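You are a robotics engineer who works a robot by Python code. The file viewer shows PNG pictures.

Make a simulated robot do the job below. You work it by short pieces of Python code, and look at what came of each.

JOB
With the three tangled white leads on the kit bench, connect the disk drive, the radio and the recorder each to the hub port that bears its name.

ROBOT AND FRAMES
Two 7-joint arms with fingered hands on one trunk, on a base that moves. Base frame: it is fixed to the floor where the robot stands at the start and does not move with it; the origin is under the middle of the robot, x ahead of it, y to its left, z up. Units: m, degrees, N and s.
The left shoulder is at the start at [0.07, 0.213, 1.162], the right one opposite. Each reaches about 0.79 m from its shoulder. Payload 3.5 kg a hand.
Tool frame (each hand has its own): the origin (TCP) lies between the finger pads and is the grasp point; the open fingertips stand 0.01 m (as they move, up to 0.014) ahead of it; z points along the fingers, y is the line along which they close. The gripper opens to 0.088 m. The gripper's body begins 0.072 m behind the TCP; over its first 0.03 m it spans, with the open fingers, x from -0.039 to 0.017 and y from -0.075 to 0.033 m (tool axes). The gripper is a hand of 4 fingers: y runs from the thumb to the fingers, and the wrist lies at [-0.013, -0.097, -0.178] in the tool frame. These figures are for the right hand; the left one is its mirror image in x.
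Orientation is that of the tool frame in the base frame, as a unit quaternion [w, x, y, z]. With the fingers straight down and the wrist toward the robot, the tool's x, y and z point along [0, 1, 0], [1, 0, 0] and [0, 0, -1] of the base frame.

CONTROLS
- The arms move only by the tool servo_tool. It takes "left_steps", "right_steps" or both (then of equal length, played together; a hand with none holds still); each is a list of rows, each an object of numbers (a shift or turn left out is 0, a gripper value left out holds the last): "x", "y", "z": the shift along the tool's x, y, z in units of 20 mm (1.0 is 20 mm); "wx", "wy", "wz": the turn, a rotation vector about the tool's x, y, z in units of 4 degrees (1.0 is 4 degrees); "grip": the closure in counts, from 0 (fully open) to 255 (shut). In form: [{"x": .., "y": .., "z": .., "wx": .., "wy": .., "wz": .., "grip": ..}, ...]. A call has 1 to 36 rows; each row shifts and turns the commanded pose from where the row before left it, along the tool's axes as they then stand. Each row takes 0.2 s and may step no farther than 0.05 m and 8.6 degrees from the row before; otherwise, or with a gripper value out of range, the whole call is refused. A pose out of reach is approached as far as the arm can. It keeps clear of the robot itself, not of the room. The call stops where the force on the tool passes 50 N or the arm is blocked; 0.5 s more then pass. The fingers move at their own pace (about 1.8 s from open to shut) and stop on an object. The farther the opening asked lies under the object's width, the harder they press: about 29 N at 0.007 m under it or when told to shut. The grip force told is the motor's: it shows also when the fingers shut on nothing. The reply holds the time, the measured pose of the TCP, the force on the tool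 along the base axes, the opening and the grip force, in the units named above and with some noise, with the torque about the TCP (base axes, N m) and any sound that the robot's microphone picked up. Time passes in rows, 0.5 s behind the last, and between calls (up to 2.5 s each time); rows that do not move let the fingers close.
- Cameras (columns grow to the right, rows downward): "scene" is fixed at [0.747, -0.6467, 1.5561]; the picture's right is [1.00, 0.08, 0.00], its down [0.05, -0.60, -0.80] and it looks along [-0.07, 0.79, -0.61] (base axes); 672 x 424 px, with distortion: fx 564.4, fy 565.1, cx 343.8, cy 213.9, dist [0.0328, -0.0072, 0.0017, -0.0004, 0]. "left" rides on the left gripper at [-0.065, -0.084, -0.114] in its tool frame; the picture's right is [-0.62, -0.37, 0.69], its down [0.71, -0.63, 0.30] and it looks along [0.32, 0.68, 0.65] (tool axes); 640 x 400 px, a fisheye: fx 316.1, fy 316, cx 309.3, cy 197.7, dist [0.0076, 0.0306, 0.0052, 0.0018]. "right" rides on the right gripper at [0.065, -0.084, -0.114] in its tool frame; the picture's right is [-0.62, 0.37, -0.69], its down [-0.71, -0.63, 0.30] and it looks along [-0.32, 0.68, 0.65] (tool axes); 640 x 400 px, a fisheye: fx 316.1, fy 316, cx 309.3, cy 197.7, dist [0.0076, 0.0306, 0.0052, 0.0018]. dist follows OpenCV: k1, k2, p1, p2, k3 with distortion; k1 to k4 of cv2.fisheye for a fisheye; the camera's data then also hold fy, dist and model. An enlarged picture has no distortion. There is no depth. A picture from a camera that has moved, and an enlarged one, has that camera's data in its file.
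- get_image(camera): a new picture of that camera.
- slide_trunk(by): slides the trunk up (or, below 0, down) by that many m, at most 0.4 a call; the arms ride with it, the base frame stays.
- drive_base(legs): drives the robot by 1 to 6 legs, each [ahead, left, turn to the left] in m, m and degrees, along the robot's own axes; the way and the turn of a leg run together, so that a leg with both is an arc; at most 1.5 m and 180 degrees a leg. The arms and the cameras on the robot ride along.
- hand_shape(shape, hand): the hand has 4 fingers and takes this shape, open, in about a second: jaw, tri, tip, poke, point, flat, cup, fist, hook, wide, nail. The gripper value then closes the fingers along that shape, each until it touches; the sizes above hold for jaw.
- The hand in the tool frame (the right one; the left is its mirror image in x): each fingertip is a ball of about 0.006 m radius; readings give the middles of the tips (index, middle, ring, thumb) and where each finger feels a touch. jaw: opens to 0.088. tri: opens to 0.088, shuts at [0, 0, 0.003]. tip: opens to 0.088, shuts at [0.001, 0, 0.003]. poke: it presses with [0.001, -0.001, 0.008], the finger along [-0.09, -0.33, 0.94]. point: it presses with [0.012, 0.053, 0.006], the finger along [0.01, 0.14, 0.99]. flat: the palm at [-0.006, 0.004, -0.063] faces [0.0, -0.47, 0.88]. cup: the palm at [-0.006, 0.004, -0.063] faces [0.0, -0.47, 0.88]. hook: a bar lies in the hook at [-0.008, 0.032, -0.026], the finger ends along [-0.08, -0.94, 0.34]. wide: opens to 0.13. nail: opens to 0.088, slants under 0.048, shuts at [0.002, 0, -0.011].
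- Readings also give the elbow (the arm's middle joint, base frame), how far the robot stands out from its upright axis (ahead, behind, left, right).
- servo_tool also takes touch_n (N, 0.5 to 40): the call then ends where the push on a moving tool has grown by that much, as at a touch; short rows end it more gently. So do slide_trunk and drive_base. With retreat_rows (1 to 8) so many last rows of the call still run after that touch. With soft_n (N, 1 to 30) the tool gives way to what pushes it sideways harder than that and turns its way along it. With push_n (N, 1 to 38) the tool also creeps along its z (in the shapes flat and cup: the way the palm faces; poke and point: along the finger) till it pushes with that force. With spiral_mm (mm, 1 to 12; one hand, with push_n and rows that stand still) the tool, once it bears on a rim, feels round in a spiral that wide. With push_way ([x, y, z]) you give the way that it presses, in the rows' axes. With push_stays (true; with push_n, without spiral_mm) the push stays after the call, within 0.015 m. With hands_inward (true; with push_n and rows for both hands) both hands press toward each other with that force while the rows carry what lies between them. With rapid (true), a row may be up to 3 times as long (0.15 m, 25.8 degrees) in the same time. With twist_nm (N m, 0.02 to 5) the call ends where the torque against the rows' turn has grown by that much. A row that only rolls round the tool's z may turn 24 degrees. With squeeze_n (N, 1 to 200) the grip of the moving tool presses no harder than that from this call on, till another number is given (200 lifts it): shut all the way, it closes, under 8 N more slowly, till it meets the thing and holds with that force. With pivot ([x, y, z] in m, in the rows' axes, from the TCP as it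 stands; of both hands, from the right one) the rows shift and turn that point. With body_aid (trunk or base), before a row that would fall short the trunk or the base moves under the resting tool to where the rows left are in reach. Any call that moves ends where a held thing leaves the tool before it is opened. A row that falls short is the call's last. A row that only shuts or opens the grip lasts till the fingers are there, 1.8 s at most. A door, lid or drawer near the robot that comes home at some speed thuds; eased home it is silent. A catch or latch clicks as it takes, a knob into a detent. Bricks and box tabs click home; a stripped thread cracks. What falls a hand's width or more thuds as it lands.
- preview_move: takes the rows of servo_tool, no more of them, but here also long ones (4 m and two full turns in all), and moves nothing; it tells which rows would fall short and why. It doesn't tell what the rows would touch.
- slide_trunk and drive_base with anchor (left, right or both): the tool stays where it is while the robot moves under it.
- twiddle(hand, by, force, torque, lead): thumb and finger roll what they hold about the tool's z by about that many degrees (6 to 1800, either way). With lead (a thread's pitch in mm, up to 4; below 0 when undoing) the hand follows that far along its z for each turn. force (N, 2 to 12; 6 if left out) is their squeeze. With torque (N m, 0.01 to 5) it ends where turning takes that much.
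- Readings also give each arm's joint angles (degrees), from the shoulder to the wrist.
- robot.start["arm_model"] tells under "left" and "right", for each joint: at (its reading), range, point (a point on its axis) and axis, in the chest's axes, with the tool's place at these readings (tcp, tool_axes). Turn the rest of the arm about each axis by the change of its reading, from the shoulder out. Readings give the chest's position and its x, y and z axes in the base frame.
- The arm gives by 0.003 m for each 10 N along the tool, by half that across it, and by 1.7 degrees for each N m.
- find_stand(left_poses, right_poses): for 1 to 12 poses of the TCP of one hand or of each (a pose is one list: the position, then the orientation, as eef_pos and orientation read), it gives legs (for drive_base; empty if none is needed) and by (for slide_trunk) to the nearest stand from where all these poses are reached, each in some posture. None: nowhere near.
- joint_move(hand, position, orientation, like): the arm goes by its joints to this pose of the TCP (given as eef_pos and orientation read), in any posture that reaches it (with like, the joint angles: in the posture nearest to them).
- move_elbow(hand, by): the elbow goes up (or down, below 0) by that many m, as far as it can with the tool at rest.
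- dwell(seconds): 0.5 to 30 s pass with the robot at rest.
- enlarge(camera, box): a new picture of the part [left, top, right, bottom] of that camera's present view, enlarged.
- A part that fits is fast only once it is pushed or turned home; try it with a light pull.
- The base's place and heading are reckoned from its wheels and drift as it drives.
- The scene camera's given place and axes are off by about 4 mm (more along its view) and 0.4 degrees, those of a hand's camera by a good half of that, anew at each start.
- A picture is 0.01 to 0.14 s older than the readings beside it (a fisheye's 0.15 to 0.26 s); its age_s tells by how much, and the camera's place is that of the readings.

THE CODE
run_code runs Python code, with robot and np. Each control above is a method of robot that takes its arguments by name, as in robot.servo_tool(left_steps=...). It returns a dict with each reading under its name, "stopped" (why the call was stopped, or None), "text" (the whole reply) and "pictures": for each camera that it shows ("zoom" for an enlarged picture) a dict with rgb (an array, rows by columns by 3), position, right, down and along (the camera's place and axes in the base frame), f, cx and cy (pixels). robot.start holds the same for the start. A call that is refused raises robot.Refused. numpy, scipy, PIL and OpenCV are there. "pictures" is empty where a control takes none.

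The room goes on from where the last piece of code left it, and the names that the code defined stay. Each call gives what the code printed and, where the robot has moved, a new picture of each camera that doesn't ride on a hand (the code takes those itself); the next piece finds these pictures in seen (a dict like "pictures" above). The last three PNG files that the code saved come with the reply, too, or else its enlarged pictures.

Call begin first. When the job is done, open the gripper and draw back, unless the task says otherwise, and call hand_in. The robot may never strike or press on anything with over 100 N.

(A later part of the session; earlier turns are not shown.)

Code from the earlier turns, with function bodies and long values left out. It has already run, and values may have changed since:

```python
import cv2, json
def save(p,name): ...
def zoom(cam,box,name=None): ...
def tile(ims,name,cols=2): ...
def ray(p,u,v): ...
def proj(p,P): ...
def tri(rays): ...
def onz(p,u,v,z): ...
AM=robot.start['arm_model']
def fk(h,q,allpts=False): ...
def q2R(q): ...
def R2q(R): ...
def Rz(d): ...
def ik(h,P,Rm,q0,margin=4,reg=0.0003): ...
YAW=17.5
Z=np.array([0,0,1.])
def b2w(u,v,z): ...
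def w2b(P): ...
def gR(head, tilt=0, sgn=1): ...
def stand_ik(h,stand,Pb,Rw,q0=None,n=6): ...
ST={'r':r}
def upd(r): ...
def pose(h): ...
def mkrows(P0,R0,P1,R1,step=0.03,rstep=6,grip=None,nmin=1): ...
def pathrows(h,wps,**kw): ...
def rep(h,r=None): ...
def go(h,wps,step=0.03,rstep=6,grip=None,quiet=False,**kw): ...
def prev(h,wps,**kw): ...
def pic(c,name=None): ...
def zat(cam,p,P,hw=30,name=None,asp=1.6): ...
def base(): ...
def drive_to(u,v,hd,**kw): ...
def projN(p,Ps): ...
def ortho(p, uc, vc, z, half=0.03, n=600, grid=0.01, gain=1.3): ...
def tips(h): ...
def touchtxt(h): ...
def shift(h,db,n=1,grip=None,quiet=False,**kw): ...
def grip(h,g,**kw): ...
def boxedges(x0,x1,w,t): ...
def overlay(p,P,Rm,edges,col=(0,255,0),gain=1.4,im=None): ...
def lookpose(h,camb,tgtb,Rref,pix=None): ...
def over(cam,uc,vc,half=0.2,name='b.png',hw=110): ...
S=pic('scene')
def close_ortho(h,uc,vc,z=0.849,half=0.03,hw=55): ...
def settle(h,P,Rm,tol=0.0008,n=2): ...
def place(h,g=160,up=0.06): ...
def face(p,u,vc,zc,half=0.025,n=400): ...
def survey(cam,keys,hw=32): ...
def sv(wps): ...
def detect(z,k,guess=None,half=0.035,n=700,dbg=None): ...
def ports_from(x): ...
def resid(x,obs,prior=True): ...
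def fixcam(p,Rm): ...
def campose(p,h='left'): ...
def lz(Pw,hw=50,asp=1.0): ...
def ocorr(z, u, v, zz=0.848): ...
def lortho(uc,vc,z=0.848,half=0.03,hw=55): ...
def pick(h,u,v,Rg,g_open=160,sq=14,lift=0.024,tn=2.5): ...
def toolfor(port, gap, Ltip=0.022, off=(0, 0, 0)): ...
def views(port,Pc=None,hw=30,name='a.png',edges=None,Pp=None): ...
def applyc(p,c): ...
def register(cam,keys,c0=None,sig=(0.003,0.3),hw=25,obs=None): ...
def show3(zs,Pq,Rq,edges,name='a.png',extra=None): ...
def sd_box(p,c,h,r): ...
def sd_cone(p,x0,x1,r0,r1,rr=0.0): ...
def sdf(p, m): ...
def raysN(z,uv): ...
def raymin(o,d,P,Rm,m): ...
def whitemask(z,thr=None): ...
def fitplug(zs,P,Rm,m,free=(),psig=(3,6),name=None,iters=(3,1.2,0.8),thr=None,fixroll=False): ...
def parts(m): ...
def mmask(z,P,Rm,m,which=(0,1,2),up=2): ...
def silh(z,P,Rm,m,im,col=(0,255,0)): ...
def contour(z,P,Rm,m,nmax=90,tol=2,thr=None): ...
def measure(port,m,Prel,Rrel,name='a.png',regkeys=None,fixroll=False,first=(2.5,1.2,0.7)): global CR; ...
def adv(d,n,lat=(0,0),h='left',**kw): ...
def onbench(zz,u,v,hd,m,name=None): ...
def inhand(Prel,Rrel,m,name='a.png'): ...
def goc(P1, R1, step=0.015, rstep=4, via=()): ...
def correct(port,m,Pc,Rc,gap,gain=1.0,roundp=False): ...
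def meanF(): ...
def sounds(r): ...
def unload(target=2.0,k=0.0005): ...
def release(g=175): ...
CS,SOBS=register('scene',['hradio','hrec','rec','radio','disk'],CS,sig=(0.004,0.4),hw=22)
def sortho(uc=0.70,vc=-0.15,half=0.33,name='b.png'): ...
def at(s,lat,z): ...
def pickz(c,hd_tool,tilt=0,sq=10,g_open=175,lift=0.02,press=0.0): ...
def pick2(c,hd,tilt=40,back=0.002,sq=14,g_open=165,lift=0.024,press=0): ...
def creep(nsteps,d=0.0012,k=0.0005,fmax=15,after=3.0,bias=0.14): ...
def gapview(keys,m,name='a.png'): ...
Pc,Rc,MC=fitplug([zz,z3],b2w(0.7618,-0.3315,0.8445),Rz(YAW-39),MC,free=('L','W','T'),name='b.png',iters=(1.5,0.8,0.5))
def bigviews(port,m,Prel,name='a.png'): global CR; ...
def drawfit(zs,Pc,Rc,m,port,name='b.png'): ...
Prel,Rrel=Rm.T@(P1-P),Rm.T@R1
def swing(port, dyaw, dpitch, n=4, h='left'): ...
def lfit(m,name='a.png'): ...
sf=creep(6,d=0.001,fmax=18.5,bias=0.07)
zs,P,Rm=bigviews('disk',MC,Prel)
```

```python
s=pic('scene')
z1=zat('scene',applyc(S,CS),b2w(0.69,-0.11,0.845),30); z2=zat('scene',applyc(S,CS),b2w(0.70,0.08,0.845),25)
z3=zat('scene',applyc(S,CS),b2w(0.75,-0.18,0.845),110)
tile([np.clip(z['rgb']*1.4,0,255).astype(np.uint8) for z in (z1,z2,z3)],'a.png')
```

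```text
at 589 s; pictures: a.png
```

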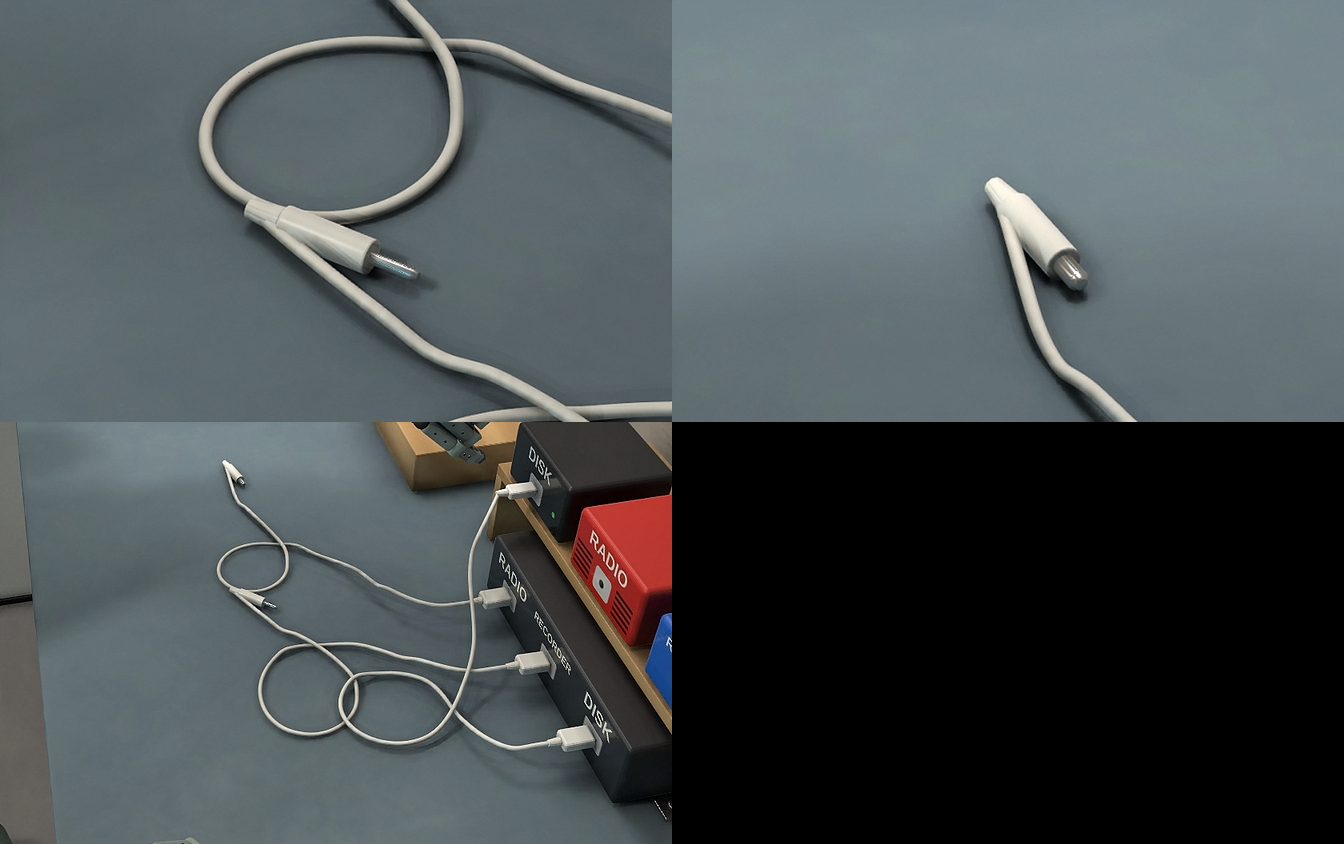

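```python
sortho(0.73,-0.10,0.25,'b.png')
for hd,t in [(-70,40),(-70,30),(-60,40),(-70,20),(-70,0)]:
    print(hd,t); prev('left',[(b2w(0.75,-0.02,1.0),gR(hd/2,t)),(b2w(0.705,0.08,0.90),gR(hd,t)),(b2w(0.705,0.08,0.846),gR(hd,t))])
```

```text
-70 40
left hand would fall short: row 1, 2, 3, 4 (row 1: joint 1, 5 at its end (1 is at the shoulder); short by 0.03 m and 5.0 degrees; another posture of the arm reaches the last pose; with body_aid the robot looks for a place from which the rows are in reach)
left fingertips at the last pose, as now bent (base frame): [[0.633, 0.274, 0.845], [0.639, 0.307, 0.882], [0.644, 0.303, 0.896], [0.665, 0.299, 0.846]]
-70 30
left hand would fall short: row 2, 3, 4, 5 (row 2: joint 1, 5 at its end (1 is at the shoulder); short by 0.012 m and 2.0 degrees; another posture of the arm reaches the last pose; with body_aid the robot looks for a place from which the rows are in reach)
left fingertips at the last pose, as now bent (base frame): [[0.633, 0.275, 0.844], [0.643, 0.302, 0.885], [0.65, 0.296, 0.898], [0.665, 0.299, 0.846]]
-60 40
left hand would fall short: row 1, 2, 3 (row 1: joint 1, 5 at its end (1 is at the shoulder); short by 0.021 m and 3.0 degrees; another posture of the arm reaches the last pose; with body_aid the robot looks for a place from which the rows are in reach)
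left fingertips at the last pose, as now bent (base frame): [[0.636, 0.272, 0.845], [0.636, 0.305, 0.882], [0.642, 0.302, 0.896], [0.663, 0.301, 0.846]]
-70 20
left hand would fall short: row 3, 4 (row 3: joint 1, 5 at its end (1 is at the shoulder); short by 0.074 m and 18.0 degrees; another posture of the arm reaches the last pose; with body_aid the robot looks for a place from which the rows are in reach)
left fingertips at the last pose, as now bent (base frame): [[0.633, 0.275, 0.844], [0.647, 0.296, 0.887], [0.655, 0.289, 0.898], [0.665, 0.299, 0.845]]
-70 0
left hand would fall short: row 2, 3 (row 2: joint 1, 5 at its end (1 is at the shoulder); short by 0.013 m and 4.0 degrees; another posture of the arm reaches the last pose; with body_aid the robot looks for a place from which the rows are in reach)
left fingertips at the last pose, as now bent (base frame): [[0.632, 0.276, 0.844], [0.656, 0.285, 0.887], [0.666, 0.275, 0.894], [0.665, 0.3, 0.845]]
at 589 s; pictures: scene, b.png
```

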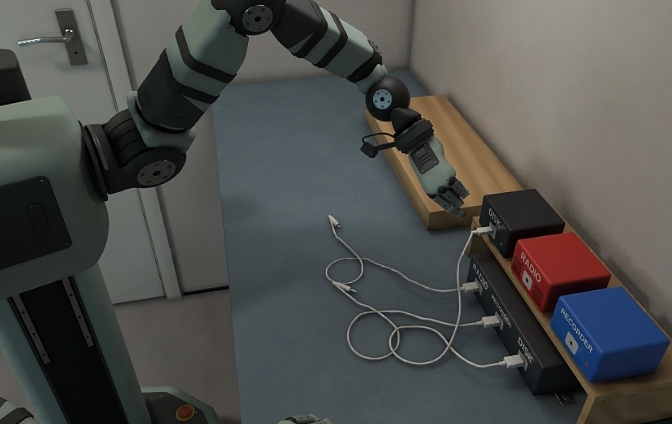

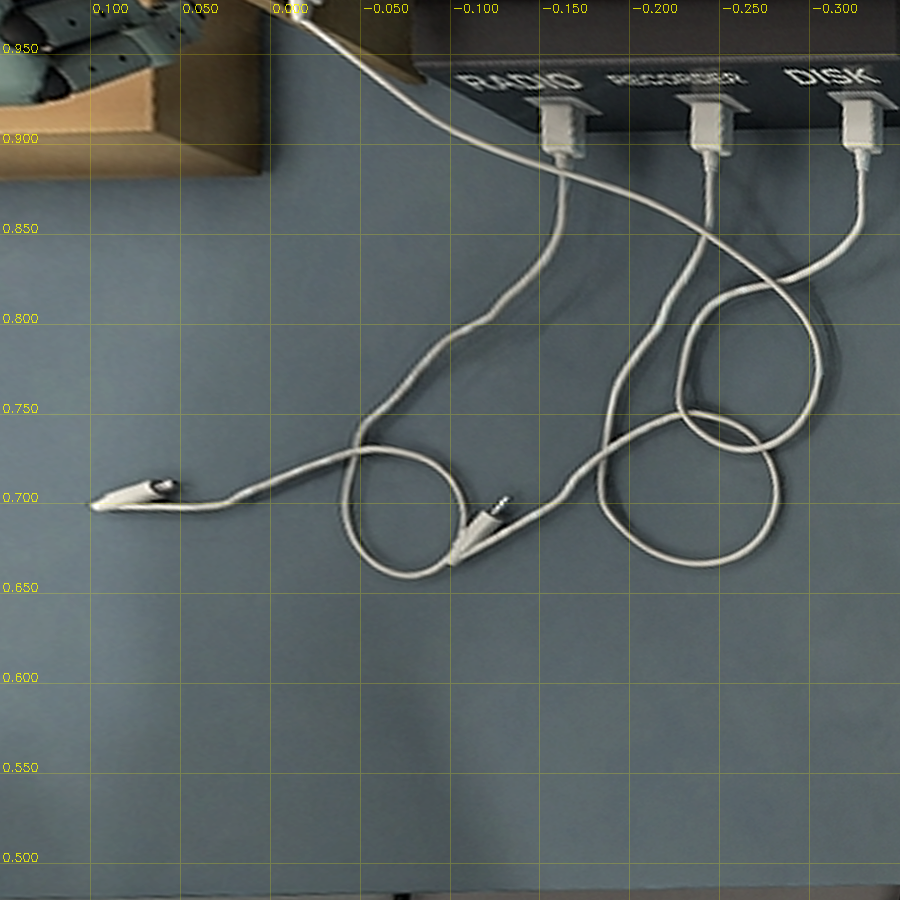

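```python
def pv(wps,step=0.06,rstep=10):
    rows,_,_=pathrows('left',wps,step=step,rstep=rstep)
    r=robot.preview_move(left_steps=rows[:36]); print('   ',len(rows),r['text'].split('\n')[0][:260]); return r
for hd,t,uv in [(0,40,(0.71,0.085)),(-20,40,(0.71,0.085)),(-40,40,(0.71,0.085)),(20,40,(0.71,0.085)),(0,0,(0.71,0.05)),(45,0,(0.71,0.05)),(90,0,(0.70,0.03)),(108,0,(0.715,0.0)),(0,40,(0.66,0.03)),(-42,40,(0.685,-0.118))]:
    print(hd,t,uv); pv([(b2w(0.78,-0.06,0.98),gR(hd/2,(t+40)/2)),(b2w(*uv,0.90),gR(hd,t)),(b2w(*uv,0.846),gR(hd,t))])
print(AM['left']['range'])
```

```text
0 40 (0.71, 0.085)
    7 left hand would fall short: row 6, 7 (row 6: joint 1, 5 at its end (1 is at the shoulder); short by 0.062 m and 1.0 degrees; another posture of the arm reaches the last pose; with body_aid the robot looks for a place from which the rows are in reach)
-20 40 (0.71, 0.085)
    7 left hand would fall short: row 5, 6, 7 (row 5: joint 1, 5 at its end (1 is at the shoulder); short by 0.031 m and 2.0 degrees; another posture of the arm reaches the last pose; with body_aid the robot looks for a place from which the rows are in reach)
-40 40 (0.71, 0.085)
    7 left hand would fall short: row 5, 6, 7 (row 5: joint 1, 5 at its end (1 is at the shoulder); short by 0.062 m and 7.0 degrees; another posture of the arm reaches the last pose; with body_aid the robot looks for a place from which the rows are in reach)
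20 40 (0.71, 0.085)
    7 left hand would fall short: row 6, 7 (row 6: joint 1, 5 at its end (1 is at the shoulder); short by 0.032 m and 2.0 degrees; another posture of the arm reaches the last pose; with body_aid the robot looks for a place from which the rows are in reach)
0 0 (0.71, 0.05)
    7 every row is in reach
45 0 (0.71, 0.05)
    9 every row is in reach
90 0 (0.7, 0.03)
    12 left hand would fall short: row 11, 12 (row 11: joint 4 at its end (1 is at the shoulder); short by 0.03 m and 10.0 degrees; another posture of the arm reaches the last pose; with body_aid the robot looks for a place from which the rows are in reach)
108 0 (0.715, 0.0)
    14 left hand would fall short: row 13 (row 13: joint 4 at its end (1 is at the shoulder); short by 0.011 m and 5.0 degrees; another posture of the arm reaches the last pose; with body_aid the robot looks for a place from which the rows are in reach)
0 40 (0.66, 0.03)
    7 left hand would fall short: row 6, 7 (row 6: joint 1, 4, 5 at its end (1 is at the shoulder); short by 0.04 m and 1.0 degrees; another posture of the arm reaches the last pose; with body_aid the robot looks for a place from which the rows are in reach)
-42 40 (0.685, -0.118)
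    7 every row is in reach
[[-66.0, 170.0], [-23.0, 147.0], [-147.0, 147.0], [2.0, 144.0], [-84.0, 84.0], [-115.0, 115.0], [-172.0, 172.0]]
at 589 s; pictures: scene
```

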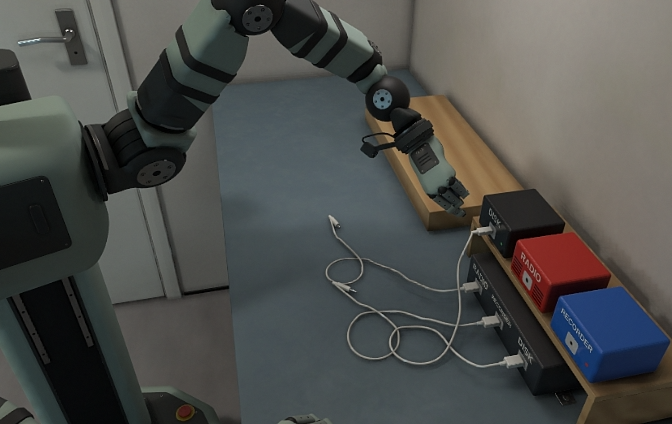

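```python
def okp(u,v,hd,t=40):
    rows,_,_=pathrows('left',[(b2w((0.86+u)/2,(v-0.145)/2,0.98),gR(hd/2,(t+40)/2)),(b2w(u,v,0.90),gR(hd,t)),(b2w(u,v,0.846),gR(hd,t))],step=0.06,rstep=10)
    return 'every row' in robot.preview_move(left_steps=rows[:36])['text']
vs=[0.06,0.02,-0.02,-0.06,-0.10,-0.14,-0.20]
for hd in (-70,-40,0,40):
    print('hd',hd,vs)
    for u in (0.80,0.75,0.70,0.65,0.60):
        print('  ',u,' '.join('ok' if okp(u,v,hd) else '--' for v in vs))
```

```text
hd -70 [0.06, 0.02, -0.02, -0.06, -0.1, -0.14, -0.2]
   0.8 -- -- -- -- ok ok ok
   0.75 -- -- -- ok ok ok ok
   0.7 -- -- -- ok ok ok ok
   0.65 -- -- ok ok ok ok ok
   0.6 -- -- -- -- -- ok ok
hd -40 [0.06, 0.02, -0.02, -0.06, -0.1, -0.14, -0.2]
   0.8 -- -- -- ok ok ok ok
   0.75 -- -- ok ok ok ok ok
   0.7 -- -- ok ok ok ok ok
   0.65 -- -- ok ok ok ok ok
   0.6 -- -- -- -- -- -- --
hd 0 [0.06, 0.02, -0.02, -0.06, -0.1, -0.14, -0.2]
   0.8 ok ok ok ok ok ok ok
   0.75 -- ok ok ok ok ok ok
   0.7 -- -- ok -- -- -- --
   0.65 -- -- -- -- -- -- --
   0.6 -- -- -- -- -- -- --
hd 40 [0.06, 0.02, -0.02, -0.06, -0.1, -0.14, -0.2]
   0.8 ok ok ok ok ok ok ok
   0.75 ok -- -- -- ok ok ok
   0.7 -- -- -- -- -- -- ok
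   0.65 -- -- -- -- -- -- --
   0.6 -- -- -- -- -- -- --
at 589 s; pictures: scene
```

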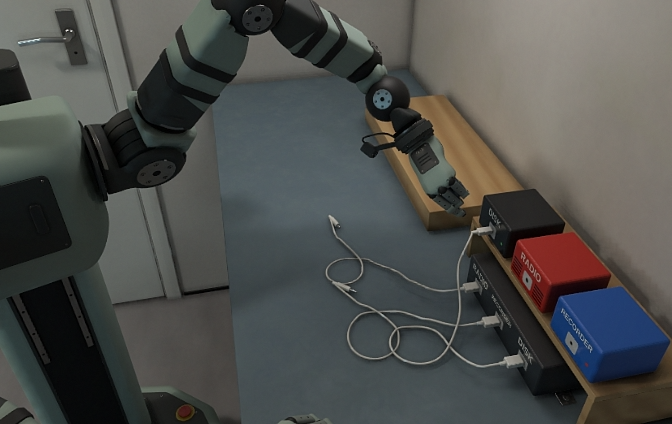

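```python
go('left',[(b2w(0.78,-0.12,0.99),gR(-15,40))],quiet=False)
r=upd(robot.slide_trunk(by=0.10)); rep('left'); rep('right'); print(r['chest position'])
go('left',[(b2w(0.76,-0.12,0.98),gR(-20,40))],quiet=False)
def okp(u,v,hd,t=40):
    rows,_,_=pathrows('left',[(b2w(u,v,0.92),gR(hd,t)),(b2w(u,v,0.846),gR(hd,t))],step=0.06,rstep=10)
    return 'every row' in robot.preview_move(left_steps=rows[:36])['text']
vs=[0.09,0.06,0.02,-0.02,-0.06,-0.10,-0.14,-0.20]
for hd in (-70,-40,0,40):
    print('hd',hd,vs)
    for u in (0.80,0.75,0.70,0.65,0.60):
        print('  ',u,' '.join('ok' if okp(u,v,hd) else '--' for v in vs))
```

```text
t=589.8 left b=[ 0.7795 -0.1177  0.9901] F=[0.0, -0.4, 0.4] mean=None open=0.0284 gf=0.0 q=[ 161.   26.  -90.  124.  -72.   -5. -113.] stop=None
   err mm [-0.5  2.3  0.1] deg 0.29
t=591.6 left b=[ 0.7808 -0.1196  1.0889] F=[-0.5, -0.7, -0.5] mean=None open=0.0284 gf=0.1 q=[ 160.   26.  -90.  124.  -72.   -5. -112.] stop=None
t=591.6 right b=[ 0.5881 -0.4722  1.0497] F=[0.4, 0.8, -0.1] mean=None open=0.0069 gf=0.2 q=[ 77. -18.  76.  16. -20. -57. -81.] stop=None
[0.1688, 0.0201, 1.2075]
t=592.9 left b=[ 0.7596 -0.1196  0.9794] F=[0.8, -0.2, 0.3] mean=None open=0.0284 gf=0.0 q=[ 155.   46.  -82.  124.  -71.    2. -133.] stop=None
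   err mm [-0.4  0.4 -0.6] deg 0.09
hd -70 [0.09, 0.06, 0.02, -0.02, -0.06, -0.1, -0.14, -0.2]
   0.8 -- -- -- -- -- ok ok ok
   0.75 -- -- -- -- ok ok ok ok
   0.7 -- -- -- ok ok ok ok ok
   0.65 -- -- ok ok ok ok ok ok
   0.6 -- -- -- -- -- -- ok ok
hd -40 [0.09, 0.06, 0.02, -0.02, -0.06, -0.1, -0.14, -0.2]
   0.8 -- -- -- ok ok ok ok ok
   0.75 -- -- -- ok ok ok ok ok
   0.7 -- -- -- ok ok ok ok ok
   0.65 -- -- -- ok ok ok ok ok
   0.6 -- -- -- -- -- -- -- ok
hd 0 [0.09, 0.06, 0.02, -0.02, -0.06, -0.1, -0.14, -0.2]
   0.8 -- ok ok ok ok ok ok ok
   0.75 -- -- ok ok ok ok ok ok
   0.7 -- -- -- ok ok ok ok ok
   0.65 -- -- -- -- -- -- -- --
   0.6 -- -- -- -- -- -- -- --
hd 40 [0.09, 0.06, 0.02, -0.02, -0.06, -0.1, -0.14, -0.2]
   0.8 ok ok ok ok ok ok ok ok
   0.75 ok ok ok ok ok ok ok ok
   0.7 -- -- -- -- -- -- -- ok
   0.65 -- -- -- -- -- -- -- --
   0.6 -- -- -- -- -- -- -- --
at 593 s; pictures: scene
```

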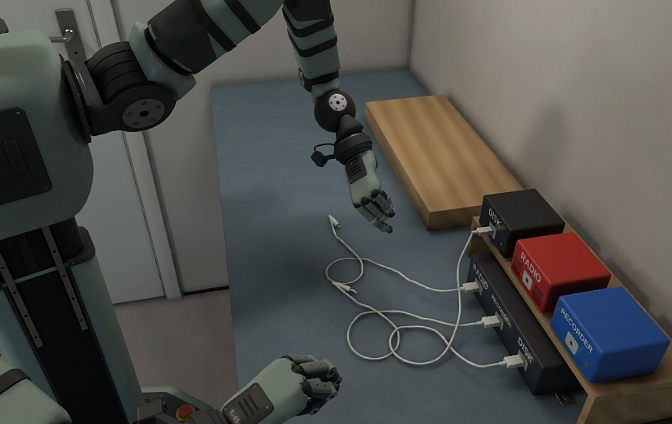

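```python
go('left',[(b2w(0.70,-0.125,0.93),gR(-40,40)),(b2w(0.70,-0.13,0.885),gR(-40,40))],grip=150)
upd(robot.dwell(seconds=0.5))
im,zz=lortho(0.685,-0.118,0.845,half=0.04,hw=70)
zs_=applyc(zat('scene',applyc(S,CS),b2w(0.685,-0.118,0.845),20),CS)
tile([im,zz['rgb'],ortho(zs_,0.685,-0.118,0.845,half=0.04)],'a.png')
```

```text
t=594.5 left b=[ 0.7009 -0.1295  0.8847] F=[1.1, -0.7, 0.0] mean=None open=0.036 gf=0.1 q=[ 148.   64.  -70.  117.  -66.   -7. -155.] stop=None
   err mm [ 0.9  0.5 -0.3] deg 0.4
at 595 s; pictures: scene, a.png
```

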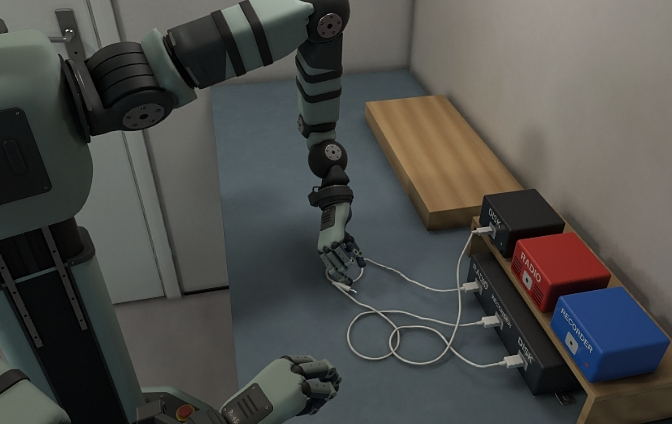

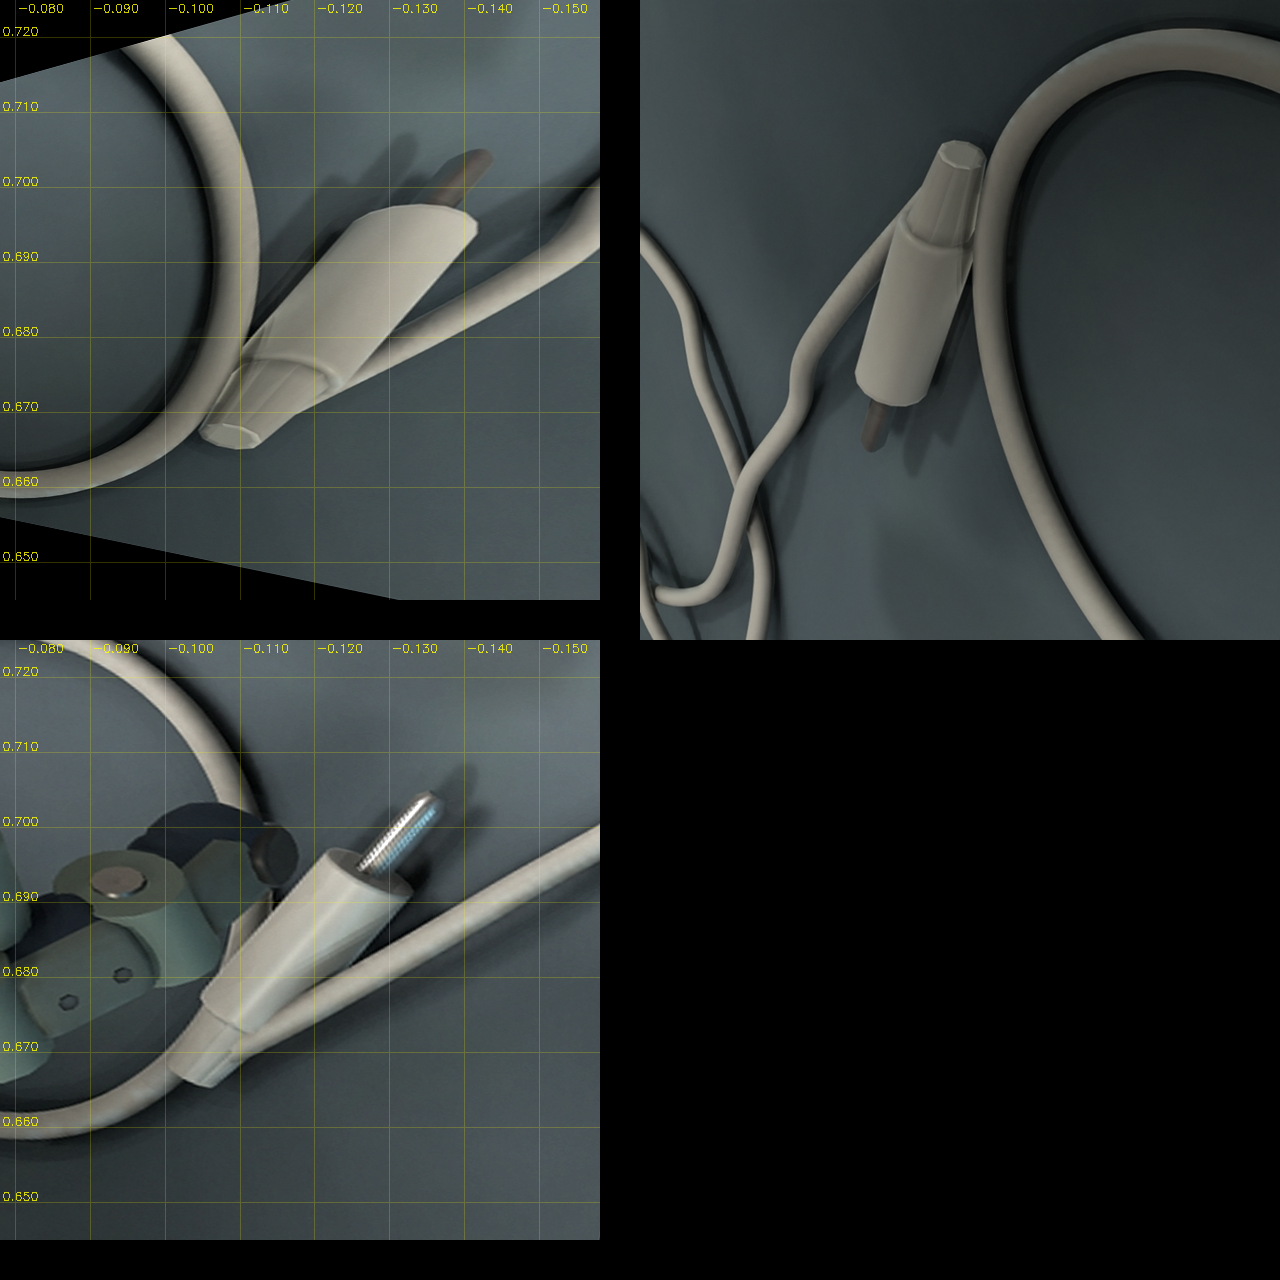

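```python
MJ=dict(round=True,L=26,W=10,T=10,r=0.8,Lr=9,r0=3.6,r1=2.5,Lm=12,Wm=3.5,Tm=3.5)
zz2=lz(b2w(0.685,-0.12,0.846),45)
Pc,Rc,mc=fitplug([zz2,zs_],b2w(0.6845,-0.1205,0.847),Rz(YAW-42),MJ,free=('L','W','r0','r1'),name='a.png',fixroll=True,iters=(2,1.2,0.7))
```

```text
plug [ 0.684  -0.1236  0.847 ] yaw,pitch(down+),roll [-49.    0.3  -0. ] {'L': np.float64(21.63), 'W': np.float64(15.3), 'r0': np.float64(5.37), 'r1': np.float64(3.4)}
at 595 s; pictures: a.png
```

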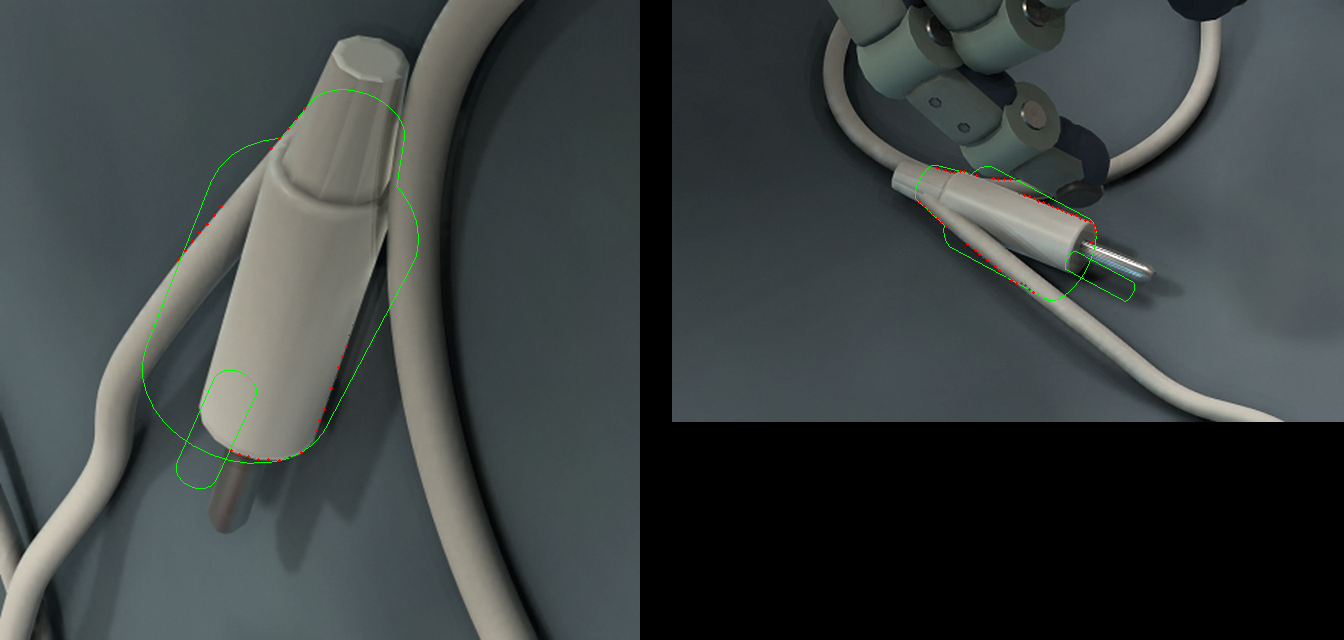

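```python
def tri2(obs):
    A=np.zeros((3,3)); b=np.zeros(3)
    for z,uv in obs:
        d=raysN(z,np.array([uv],float))[0]; M=np.eye(3)-np.outer(d,d); A+=M; b+=M@z['position']
    X=np.linalg.solve(A,b)
    res=[np.linalg.norm(np.cross(raysN(z,np.array([uv],float))[0],X-z['position']))*1000 for z,uv in obs]
    return X,np.round(res,2)
Xr,e1=tri2([(zz2,(368,58)),(zs_,(226,172))]); Xt,e2=tri2([(zz2,(225,520)),(zs_,(482,274))])
print(w2b(Xr),e1,w2b(Xt),e2,np.linalg.norm(Xt-Xr)*1000)
ax=(Xt-Xr)/np.linalg.norm(Xt-Xr); print('hd',np.degrees(np.arctan2(w2b(ax)[1],w2b(ax)[0])),'pitch',np.degrees(np.arcsin(ax[2])))
def Rax(ax):
    y=np.cross(Z,ax); y/=np.linalg.norm(y); return np.array([ax,y,np.cross(ax,y)]).T
MJ=dict(round=True,L=26,W=10,T=10,r=0.5,Lr=9,r0=3.8,r1=2.4,Lm=14,Wm=3.5,Tm=3.5)
Pc=Xr+ax*(MJ['Lr']+MJ['L']/2)/1000
tile([silh(z,Pc,Rax(ax),MJ,np.clip(z['rgb']*1.2,0,255).astype(np.uint8)) for z in (zz2,zs_)],'a.png')
```

```text
[ 0.6666 -0.1054  0.8474] [0.01 0.01] [ 0.7035 -0.138   0.8469] [0.56 0.56] 49.300140872726224
hd -41.434122118723586 pitch -0.5760725004087826
at 595 s; pictures: a.png
```

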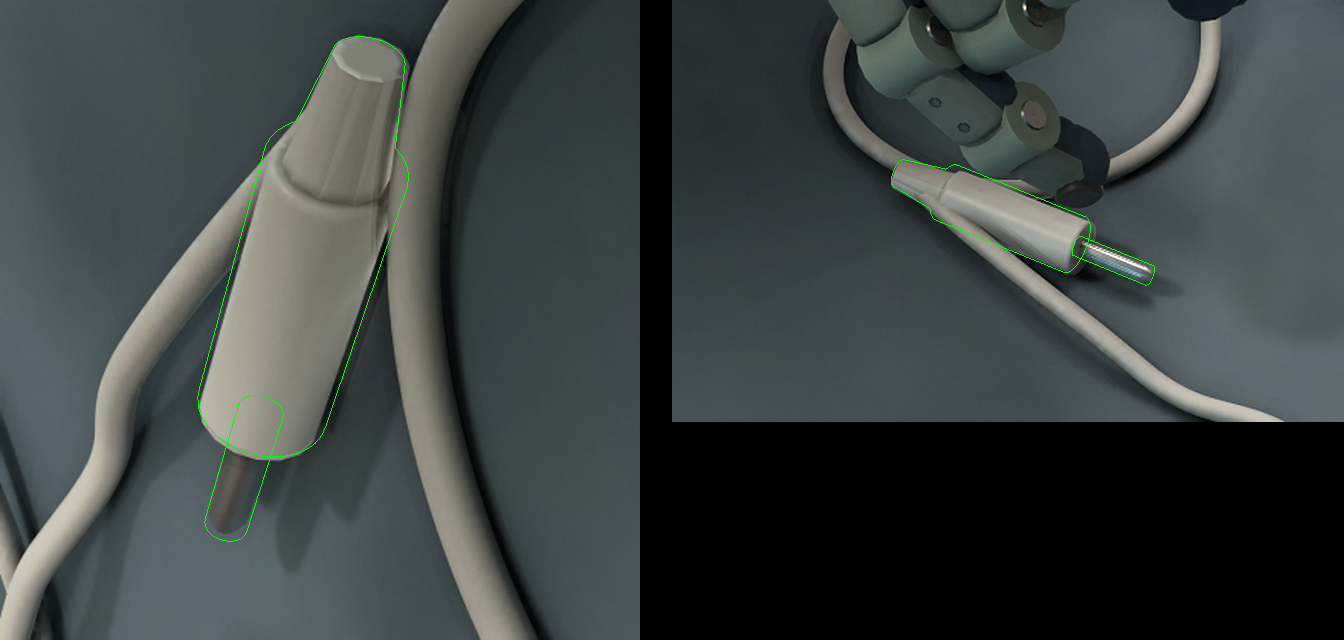

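```python
def sdf(p,m):
    a=m['L']/2
    body=sd_cone(p,-a,a,m.get('Wr',m['W'])/2,m['W']/2,m['r']) if m['round'] else sd_box(p,0,(a,m['W']/2,m['T']/2),m['r'])
    rel=sd_cone(p,-a,-a-m['Lr'],m['r0'],m['r1'])
    met=sd_cone(p,a,a+m['Lm'],m['Wm']/2,m['Wm']/2,min(1.2,m['Wm']/2-0.3)) if m['round'] else sd_box(p,np.array([a+m['Lm']/2,0,0]),(m['Lm']/2,m['Wm']/2,m['Tm']/2),0.6)
    return np.minimum(np.minimum(body,rel),met)
MJ=dict(round=True,L=26,W=10,Wr=8.2,T=10,r=0.5,Lr=9,r0=3.6,r1=2.4,Lm=14,Wm=3.5,Tm=3.5)
piv=np.array([0.6666,-0.1054,0]); hd=-41.4
def onax(r,lat,hd,z): return piv+Rz(hd)@np.array([r,lat,0])+np.array([0,0,z])
grip('left',195); upd(robot.dwell(seconds=0.5)); ft=np.array(ST['r']['left_fingertips']); print(ft,ST['r']['left_opening'])
Rg=gR(hd,40); idx=onax(0.047,-0.0092,hd,0.862)
go('left',[(b2w(*idx)-Rg@ft[0],Rg)],step=0.01); upd(robot.dwell(seconds=0.5)); print(tips('left')[[0,3]],idx)
def marks(zz,uc,vc,z=0.846,half=0.04,extra=()):
    P,Rm=zz['tool']; ft=np.array(ST['r']['left_fingertips']); im=ortho(zz,uc,vc,z,half=half); n=im.shape[0]
    for q in [w2b(P+Rm@ft[i]) for i in (0,3)]+list(extra):
        cv2.circle(im,(int((vc+half-q[1])/(2*half)*n),int((uc+half-q[0])/(2*half)*n)),int(0.006/(2*half)*n),(255,0,0),1)
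    return im
zz=lz(b2w(0.69,-0.125,0.846),75); zs_=applyc(zat('scene',applyc(S,CS),b2w(0.69,-0.125,0.846),25),CS)
tile([marks(zz,0.69,-0.125),zz['rgb'],np.clip(zs_['rgb']*1.4,0,255).astype(np.uint8)],'a.png')
```

```text
t=596.5 left b=[ 0.7003 -0.1297  0.8848] F=[-0.7, 0.8, -0.4] mean=[-0.13, 0.06, -0.15] open=0.0189 gf=0.0 q=[ 148.   64.  -70.  117.  -66.   -7. -155.] stop=None
[[0.0007, 0.0154, 0.0036], [0.0066, -0.0039, -0.0397], [0.02, -0.0059, -0.0472], [0.0004, -0.0167, 0.0017]] []
[[ 0.0004  0.0155  0.0029]
 [ 0.0066 -0.0039 -0.0397]
 [ 0.02   -0.0059 -0.0472]
 [ 0.     -0.0174  0.002 ]] 0.0206
t=598.0 left b=[ 0.7053 -0.132   0.8646] F=[-0.9, 0.1, -0.1] mean=None open=0.0206 gf=0.1 q=[ 146.   68.  -67.  112.  -63.   -8. -155.] stop=None
   err mm [ 1.  -1.7  0.6] deg 0.41
[[ 0.6963 -0.1449  0.8626]
 [ 0.7175 -0.1197  0.8633]] [ 0.6958 -0.1434  0.862 ]
at 599 s; pictures: scene, a.png
```

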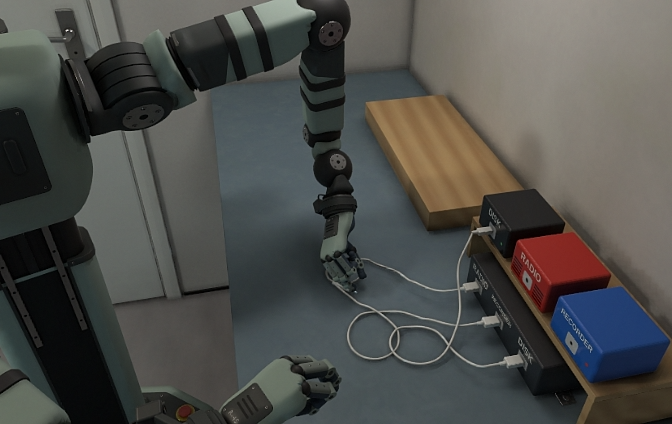

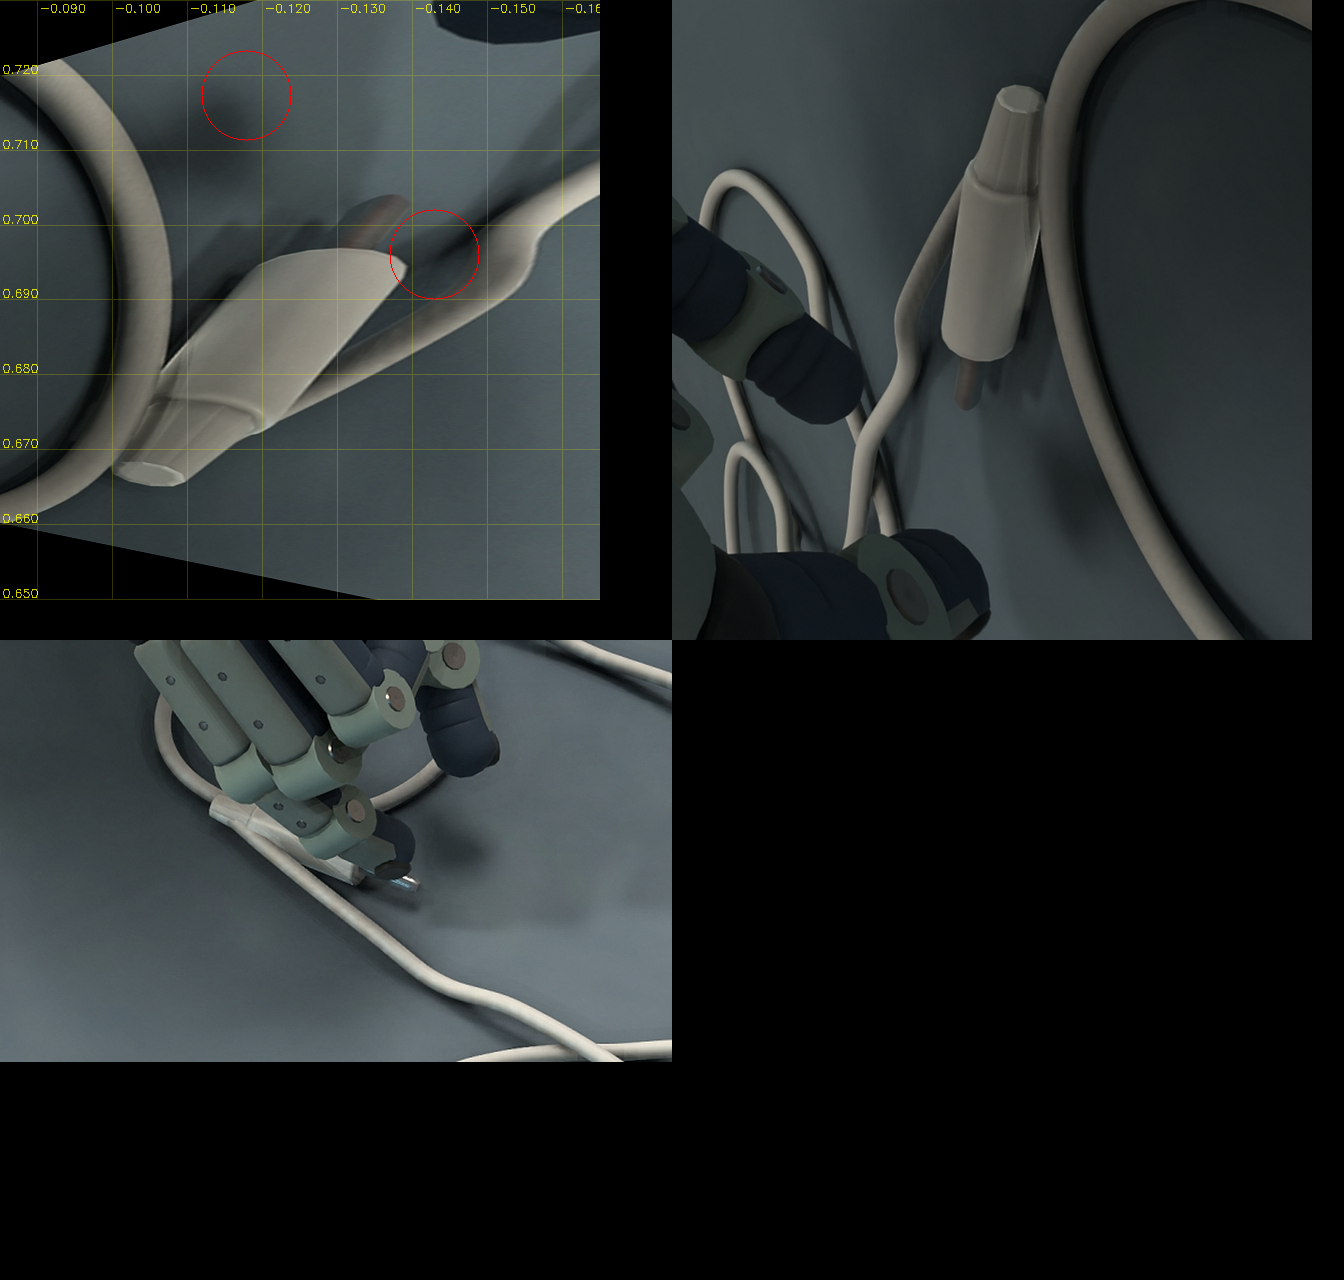

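```python
shift('left',(0.0005,0.0,-0.010),n=4,quiet=True)
shift('left',(0,0,-0.009),n=9,touch_n=2.0); print(tips('left')[[0,3]],touchtxt('left'))
shift('left',(0,0,0.0012),n=1); print(tips('left')[[0,3]],touchtxt('left'))
def turnabout(pw,deg,n=8,h='left',**kw):
    P,Rm=pose(h); pl=Rm.T@(pw-P); wl=Rm.T@Z*deg/4/n
    r=upd(robot.servo_tool(left_steps=[dict(wx=float(wl[0]),wy=float(wl[1]),wz=float(wl[2]))]*n,pivot=[float(x) for x in pl],**kw)); rep(h); return r
def peek(uc,vc,hw=75,z=0.846,name='a.png'):
    zz=lz(b2w(uc,vc,z),hw); zs_=applyc(zat('scene',applyc(S,CS),b2w(uc,vc,z),28),CS)
    tile([marks(zz,uc,vc,z),np.clip(zz['rgb']*1.3,0,255).astype(np.uint8),np.clip(zs_['rgb']*1.4,0,255).astype(np.uint8),ortho(zs_,uc,vc,z,half=0.04)],name); return zz,zs_
turnabout(b2w(piv[0],piv[1],0.846),30,n=10,touch_n=4); print(tips('left')[[0,3]],touchtxt('left'))
upd(robot.dwell(seconds=0.5)); zz,zs_=peek(0.695,-0.115)
```

```text
t=601.8 left b=[ 0.7057 -0.1303  0.85  ] F=[0.2, 0.2, 0.5] mean=None open=0.0212 gf=0.0 q=[ 146.   71.  -64.  110.  -61.   -8. -156.] stop=stopped in row 9 (left hand): the force on the tool changed by as much as was asked; the commanded pose now lies on the row's line, as far along as the tool got
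[[ 0.697  -0.1433  0.8479]
 [ 0.7182 -0.1182  0.8486]] ['left_touch: [[-0.0021, 0.0174, 0.0101], -, -, -]']
t=602.3 left b=[ 0.7062 -0.1314  0.8496] F=[0.1, 0.5, -0.6] mean=None open=0.0219 gf=0.2 q=[ 146.   70.  -64.  110.  -61.   -8. -156.] stop=None
[[ 0.6975 -0.1444  0.8475]
 [ 0.7187 -0.1193  0.8482]] []
t=604.7 left b=[ 0.7129 -0.1053  0.8502] F=[0.6, 0.3, 0.3] mean=None open=0.0219 gf=0.0 q=[ 148.   73.  -68.  122.  -66.   20. -152.] stop=None
[[ 0.7119 -0.1209  0.8481]
 [ 0.7186 -0.0896  0.8496]] []
at 605 s; pictures: scene, a.png
```

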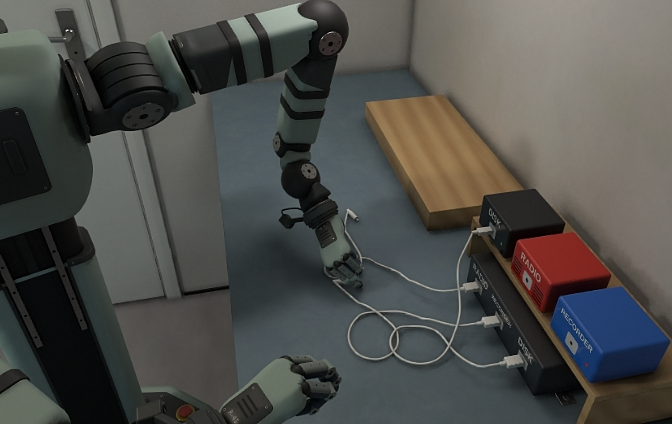

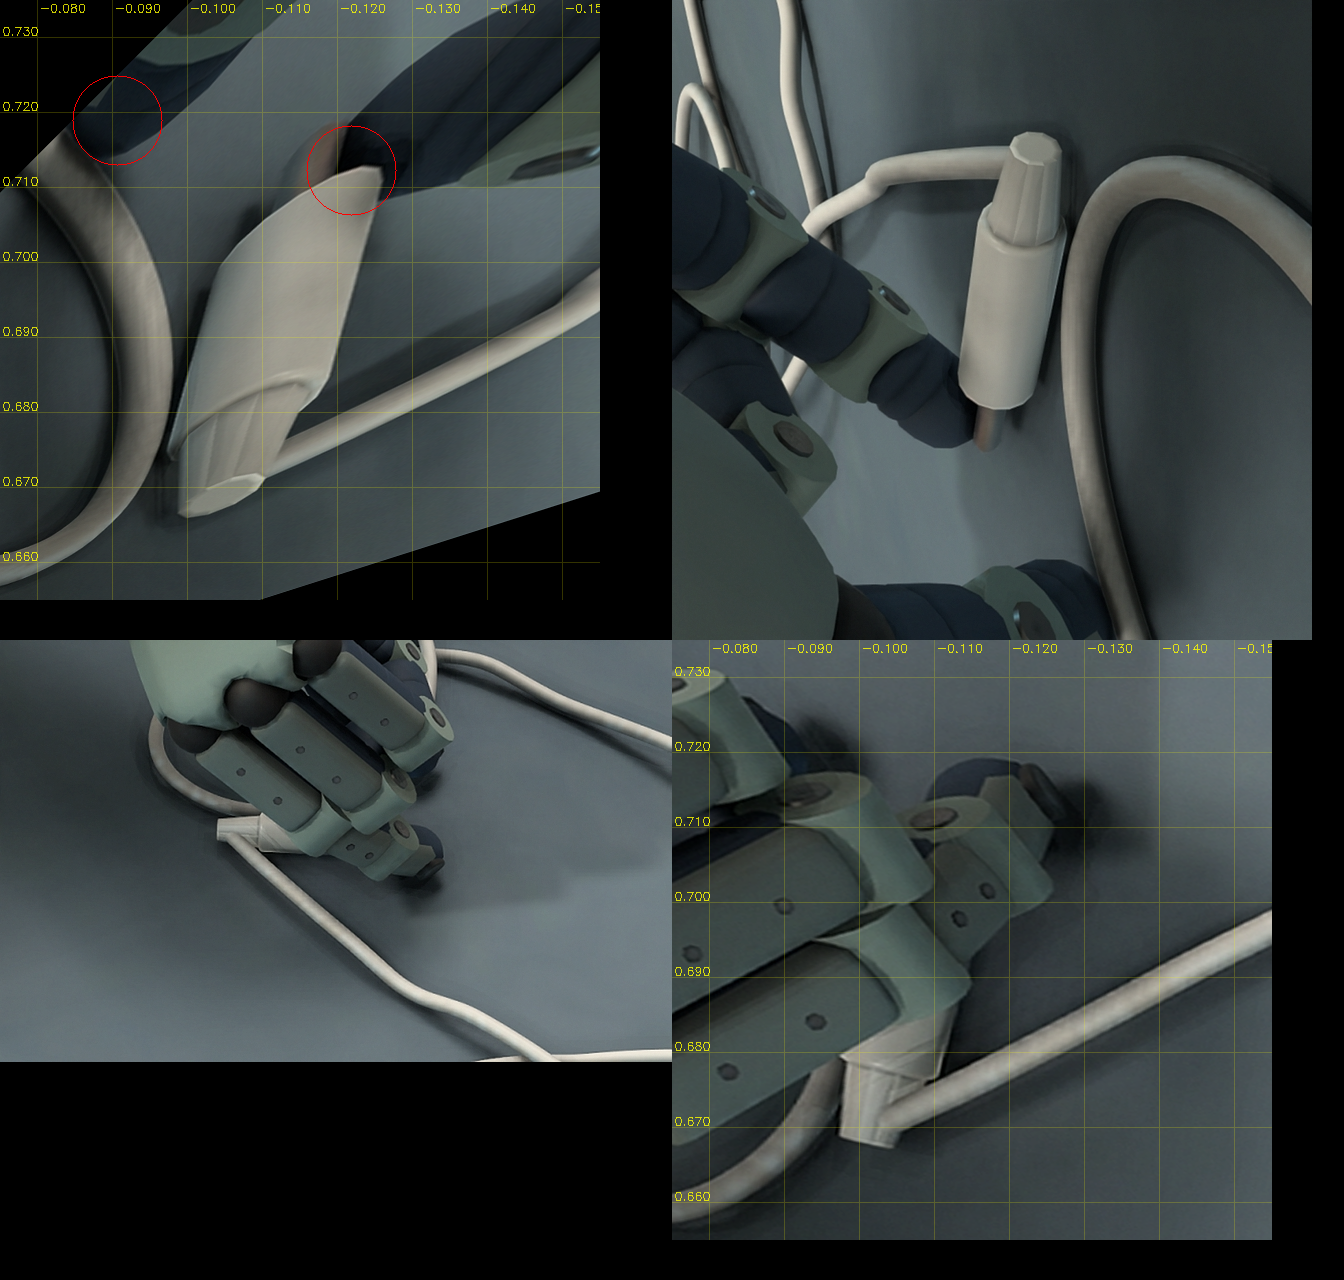

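```python
piv=np.array([0.668,-0.102,0])
shift('left',(0,0,-0.001),n=1,quiet=True)
turnabout(b2w(piv[0],piv[1],0.846),10,n=5,touch_n=4); print(tips('left')[[0,3]],touchtxt('left'))
shift('left',(-0.010,-0.004,0),n=5,touch_n=4); print(tips('left')[[0,3]],touchtxt('left'))
upd(robot.dwell(seconds=0.5)); zz,zs_=peek(0.695,-0.105)
```

```text
t=607.3 left b=[ 0.7136 -0.0986  0.8494] F=[-0.9, 0.6, 1.2] mean=None open=0.0197 gf=0.0 q=[ 148.   75.  -67.  126.  -68.   29. -151.] stop=None
[[ 0.7153 -0.1142  0.8474]
 [ 0.7159 -0.0809  0.8473]] ['left_touch: [-, -, -, [-0.0018, -0.0198, 0.0115]]']
t=608.8 left b=[ 0.7027 -0.1034  0.8501] F=[1.1, 0.9, 1.6] mean=None open=0.0226 gf=7.9 q=[ 148.   76.  -67.  128.  -69.   30. -155.] stop=None
[[ 0.7045 -0.1189  0.8481]
 [ 0.7044 -0.0867  0.8488]] ['left_touch: [-, -, -, [-0.0034, -0.0204, 0.0102]]']
at 610 s; pictures: scene, a.png
```

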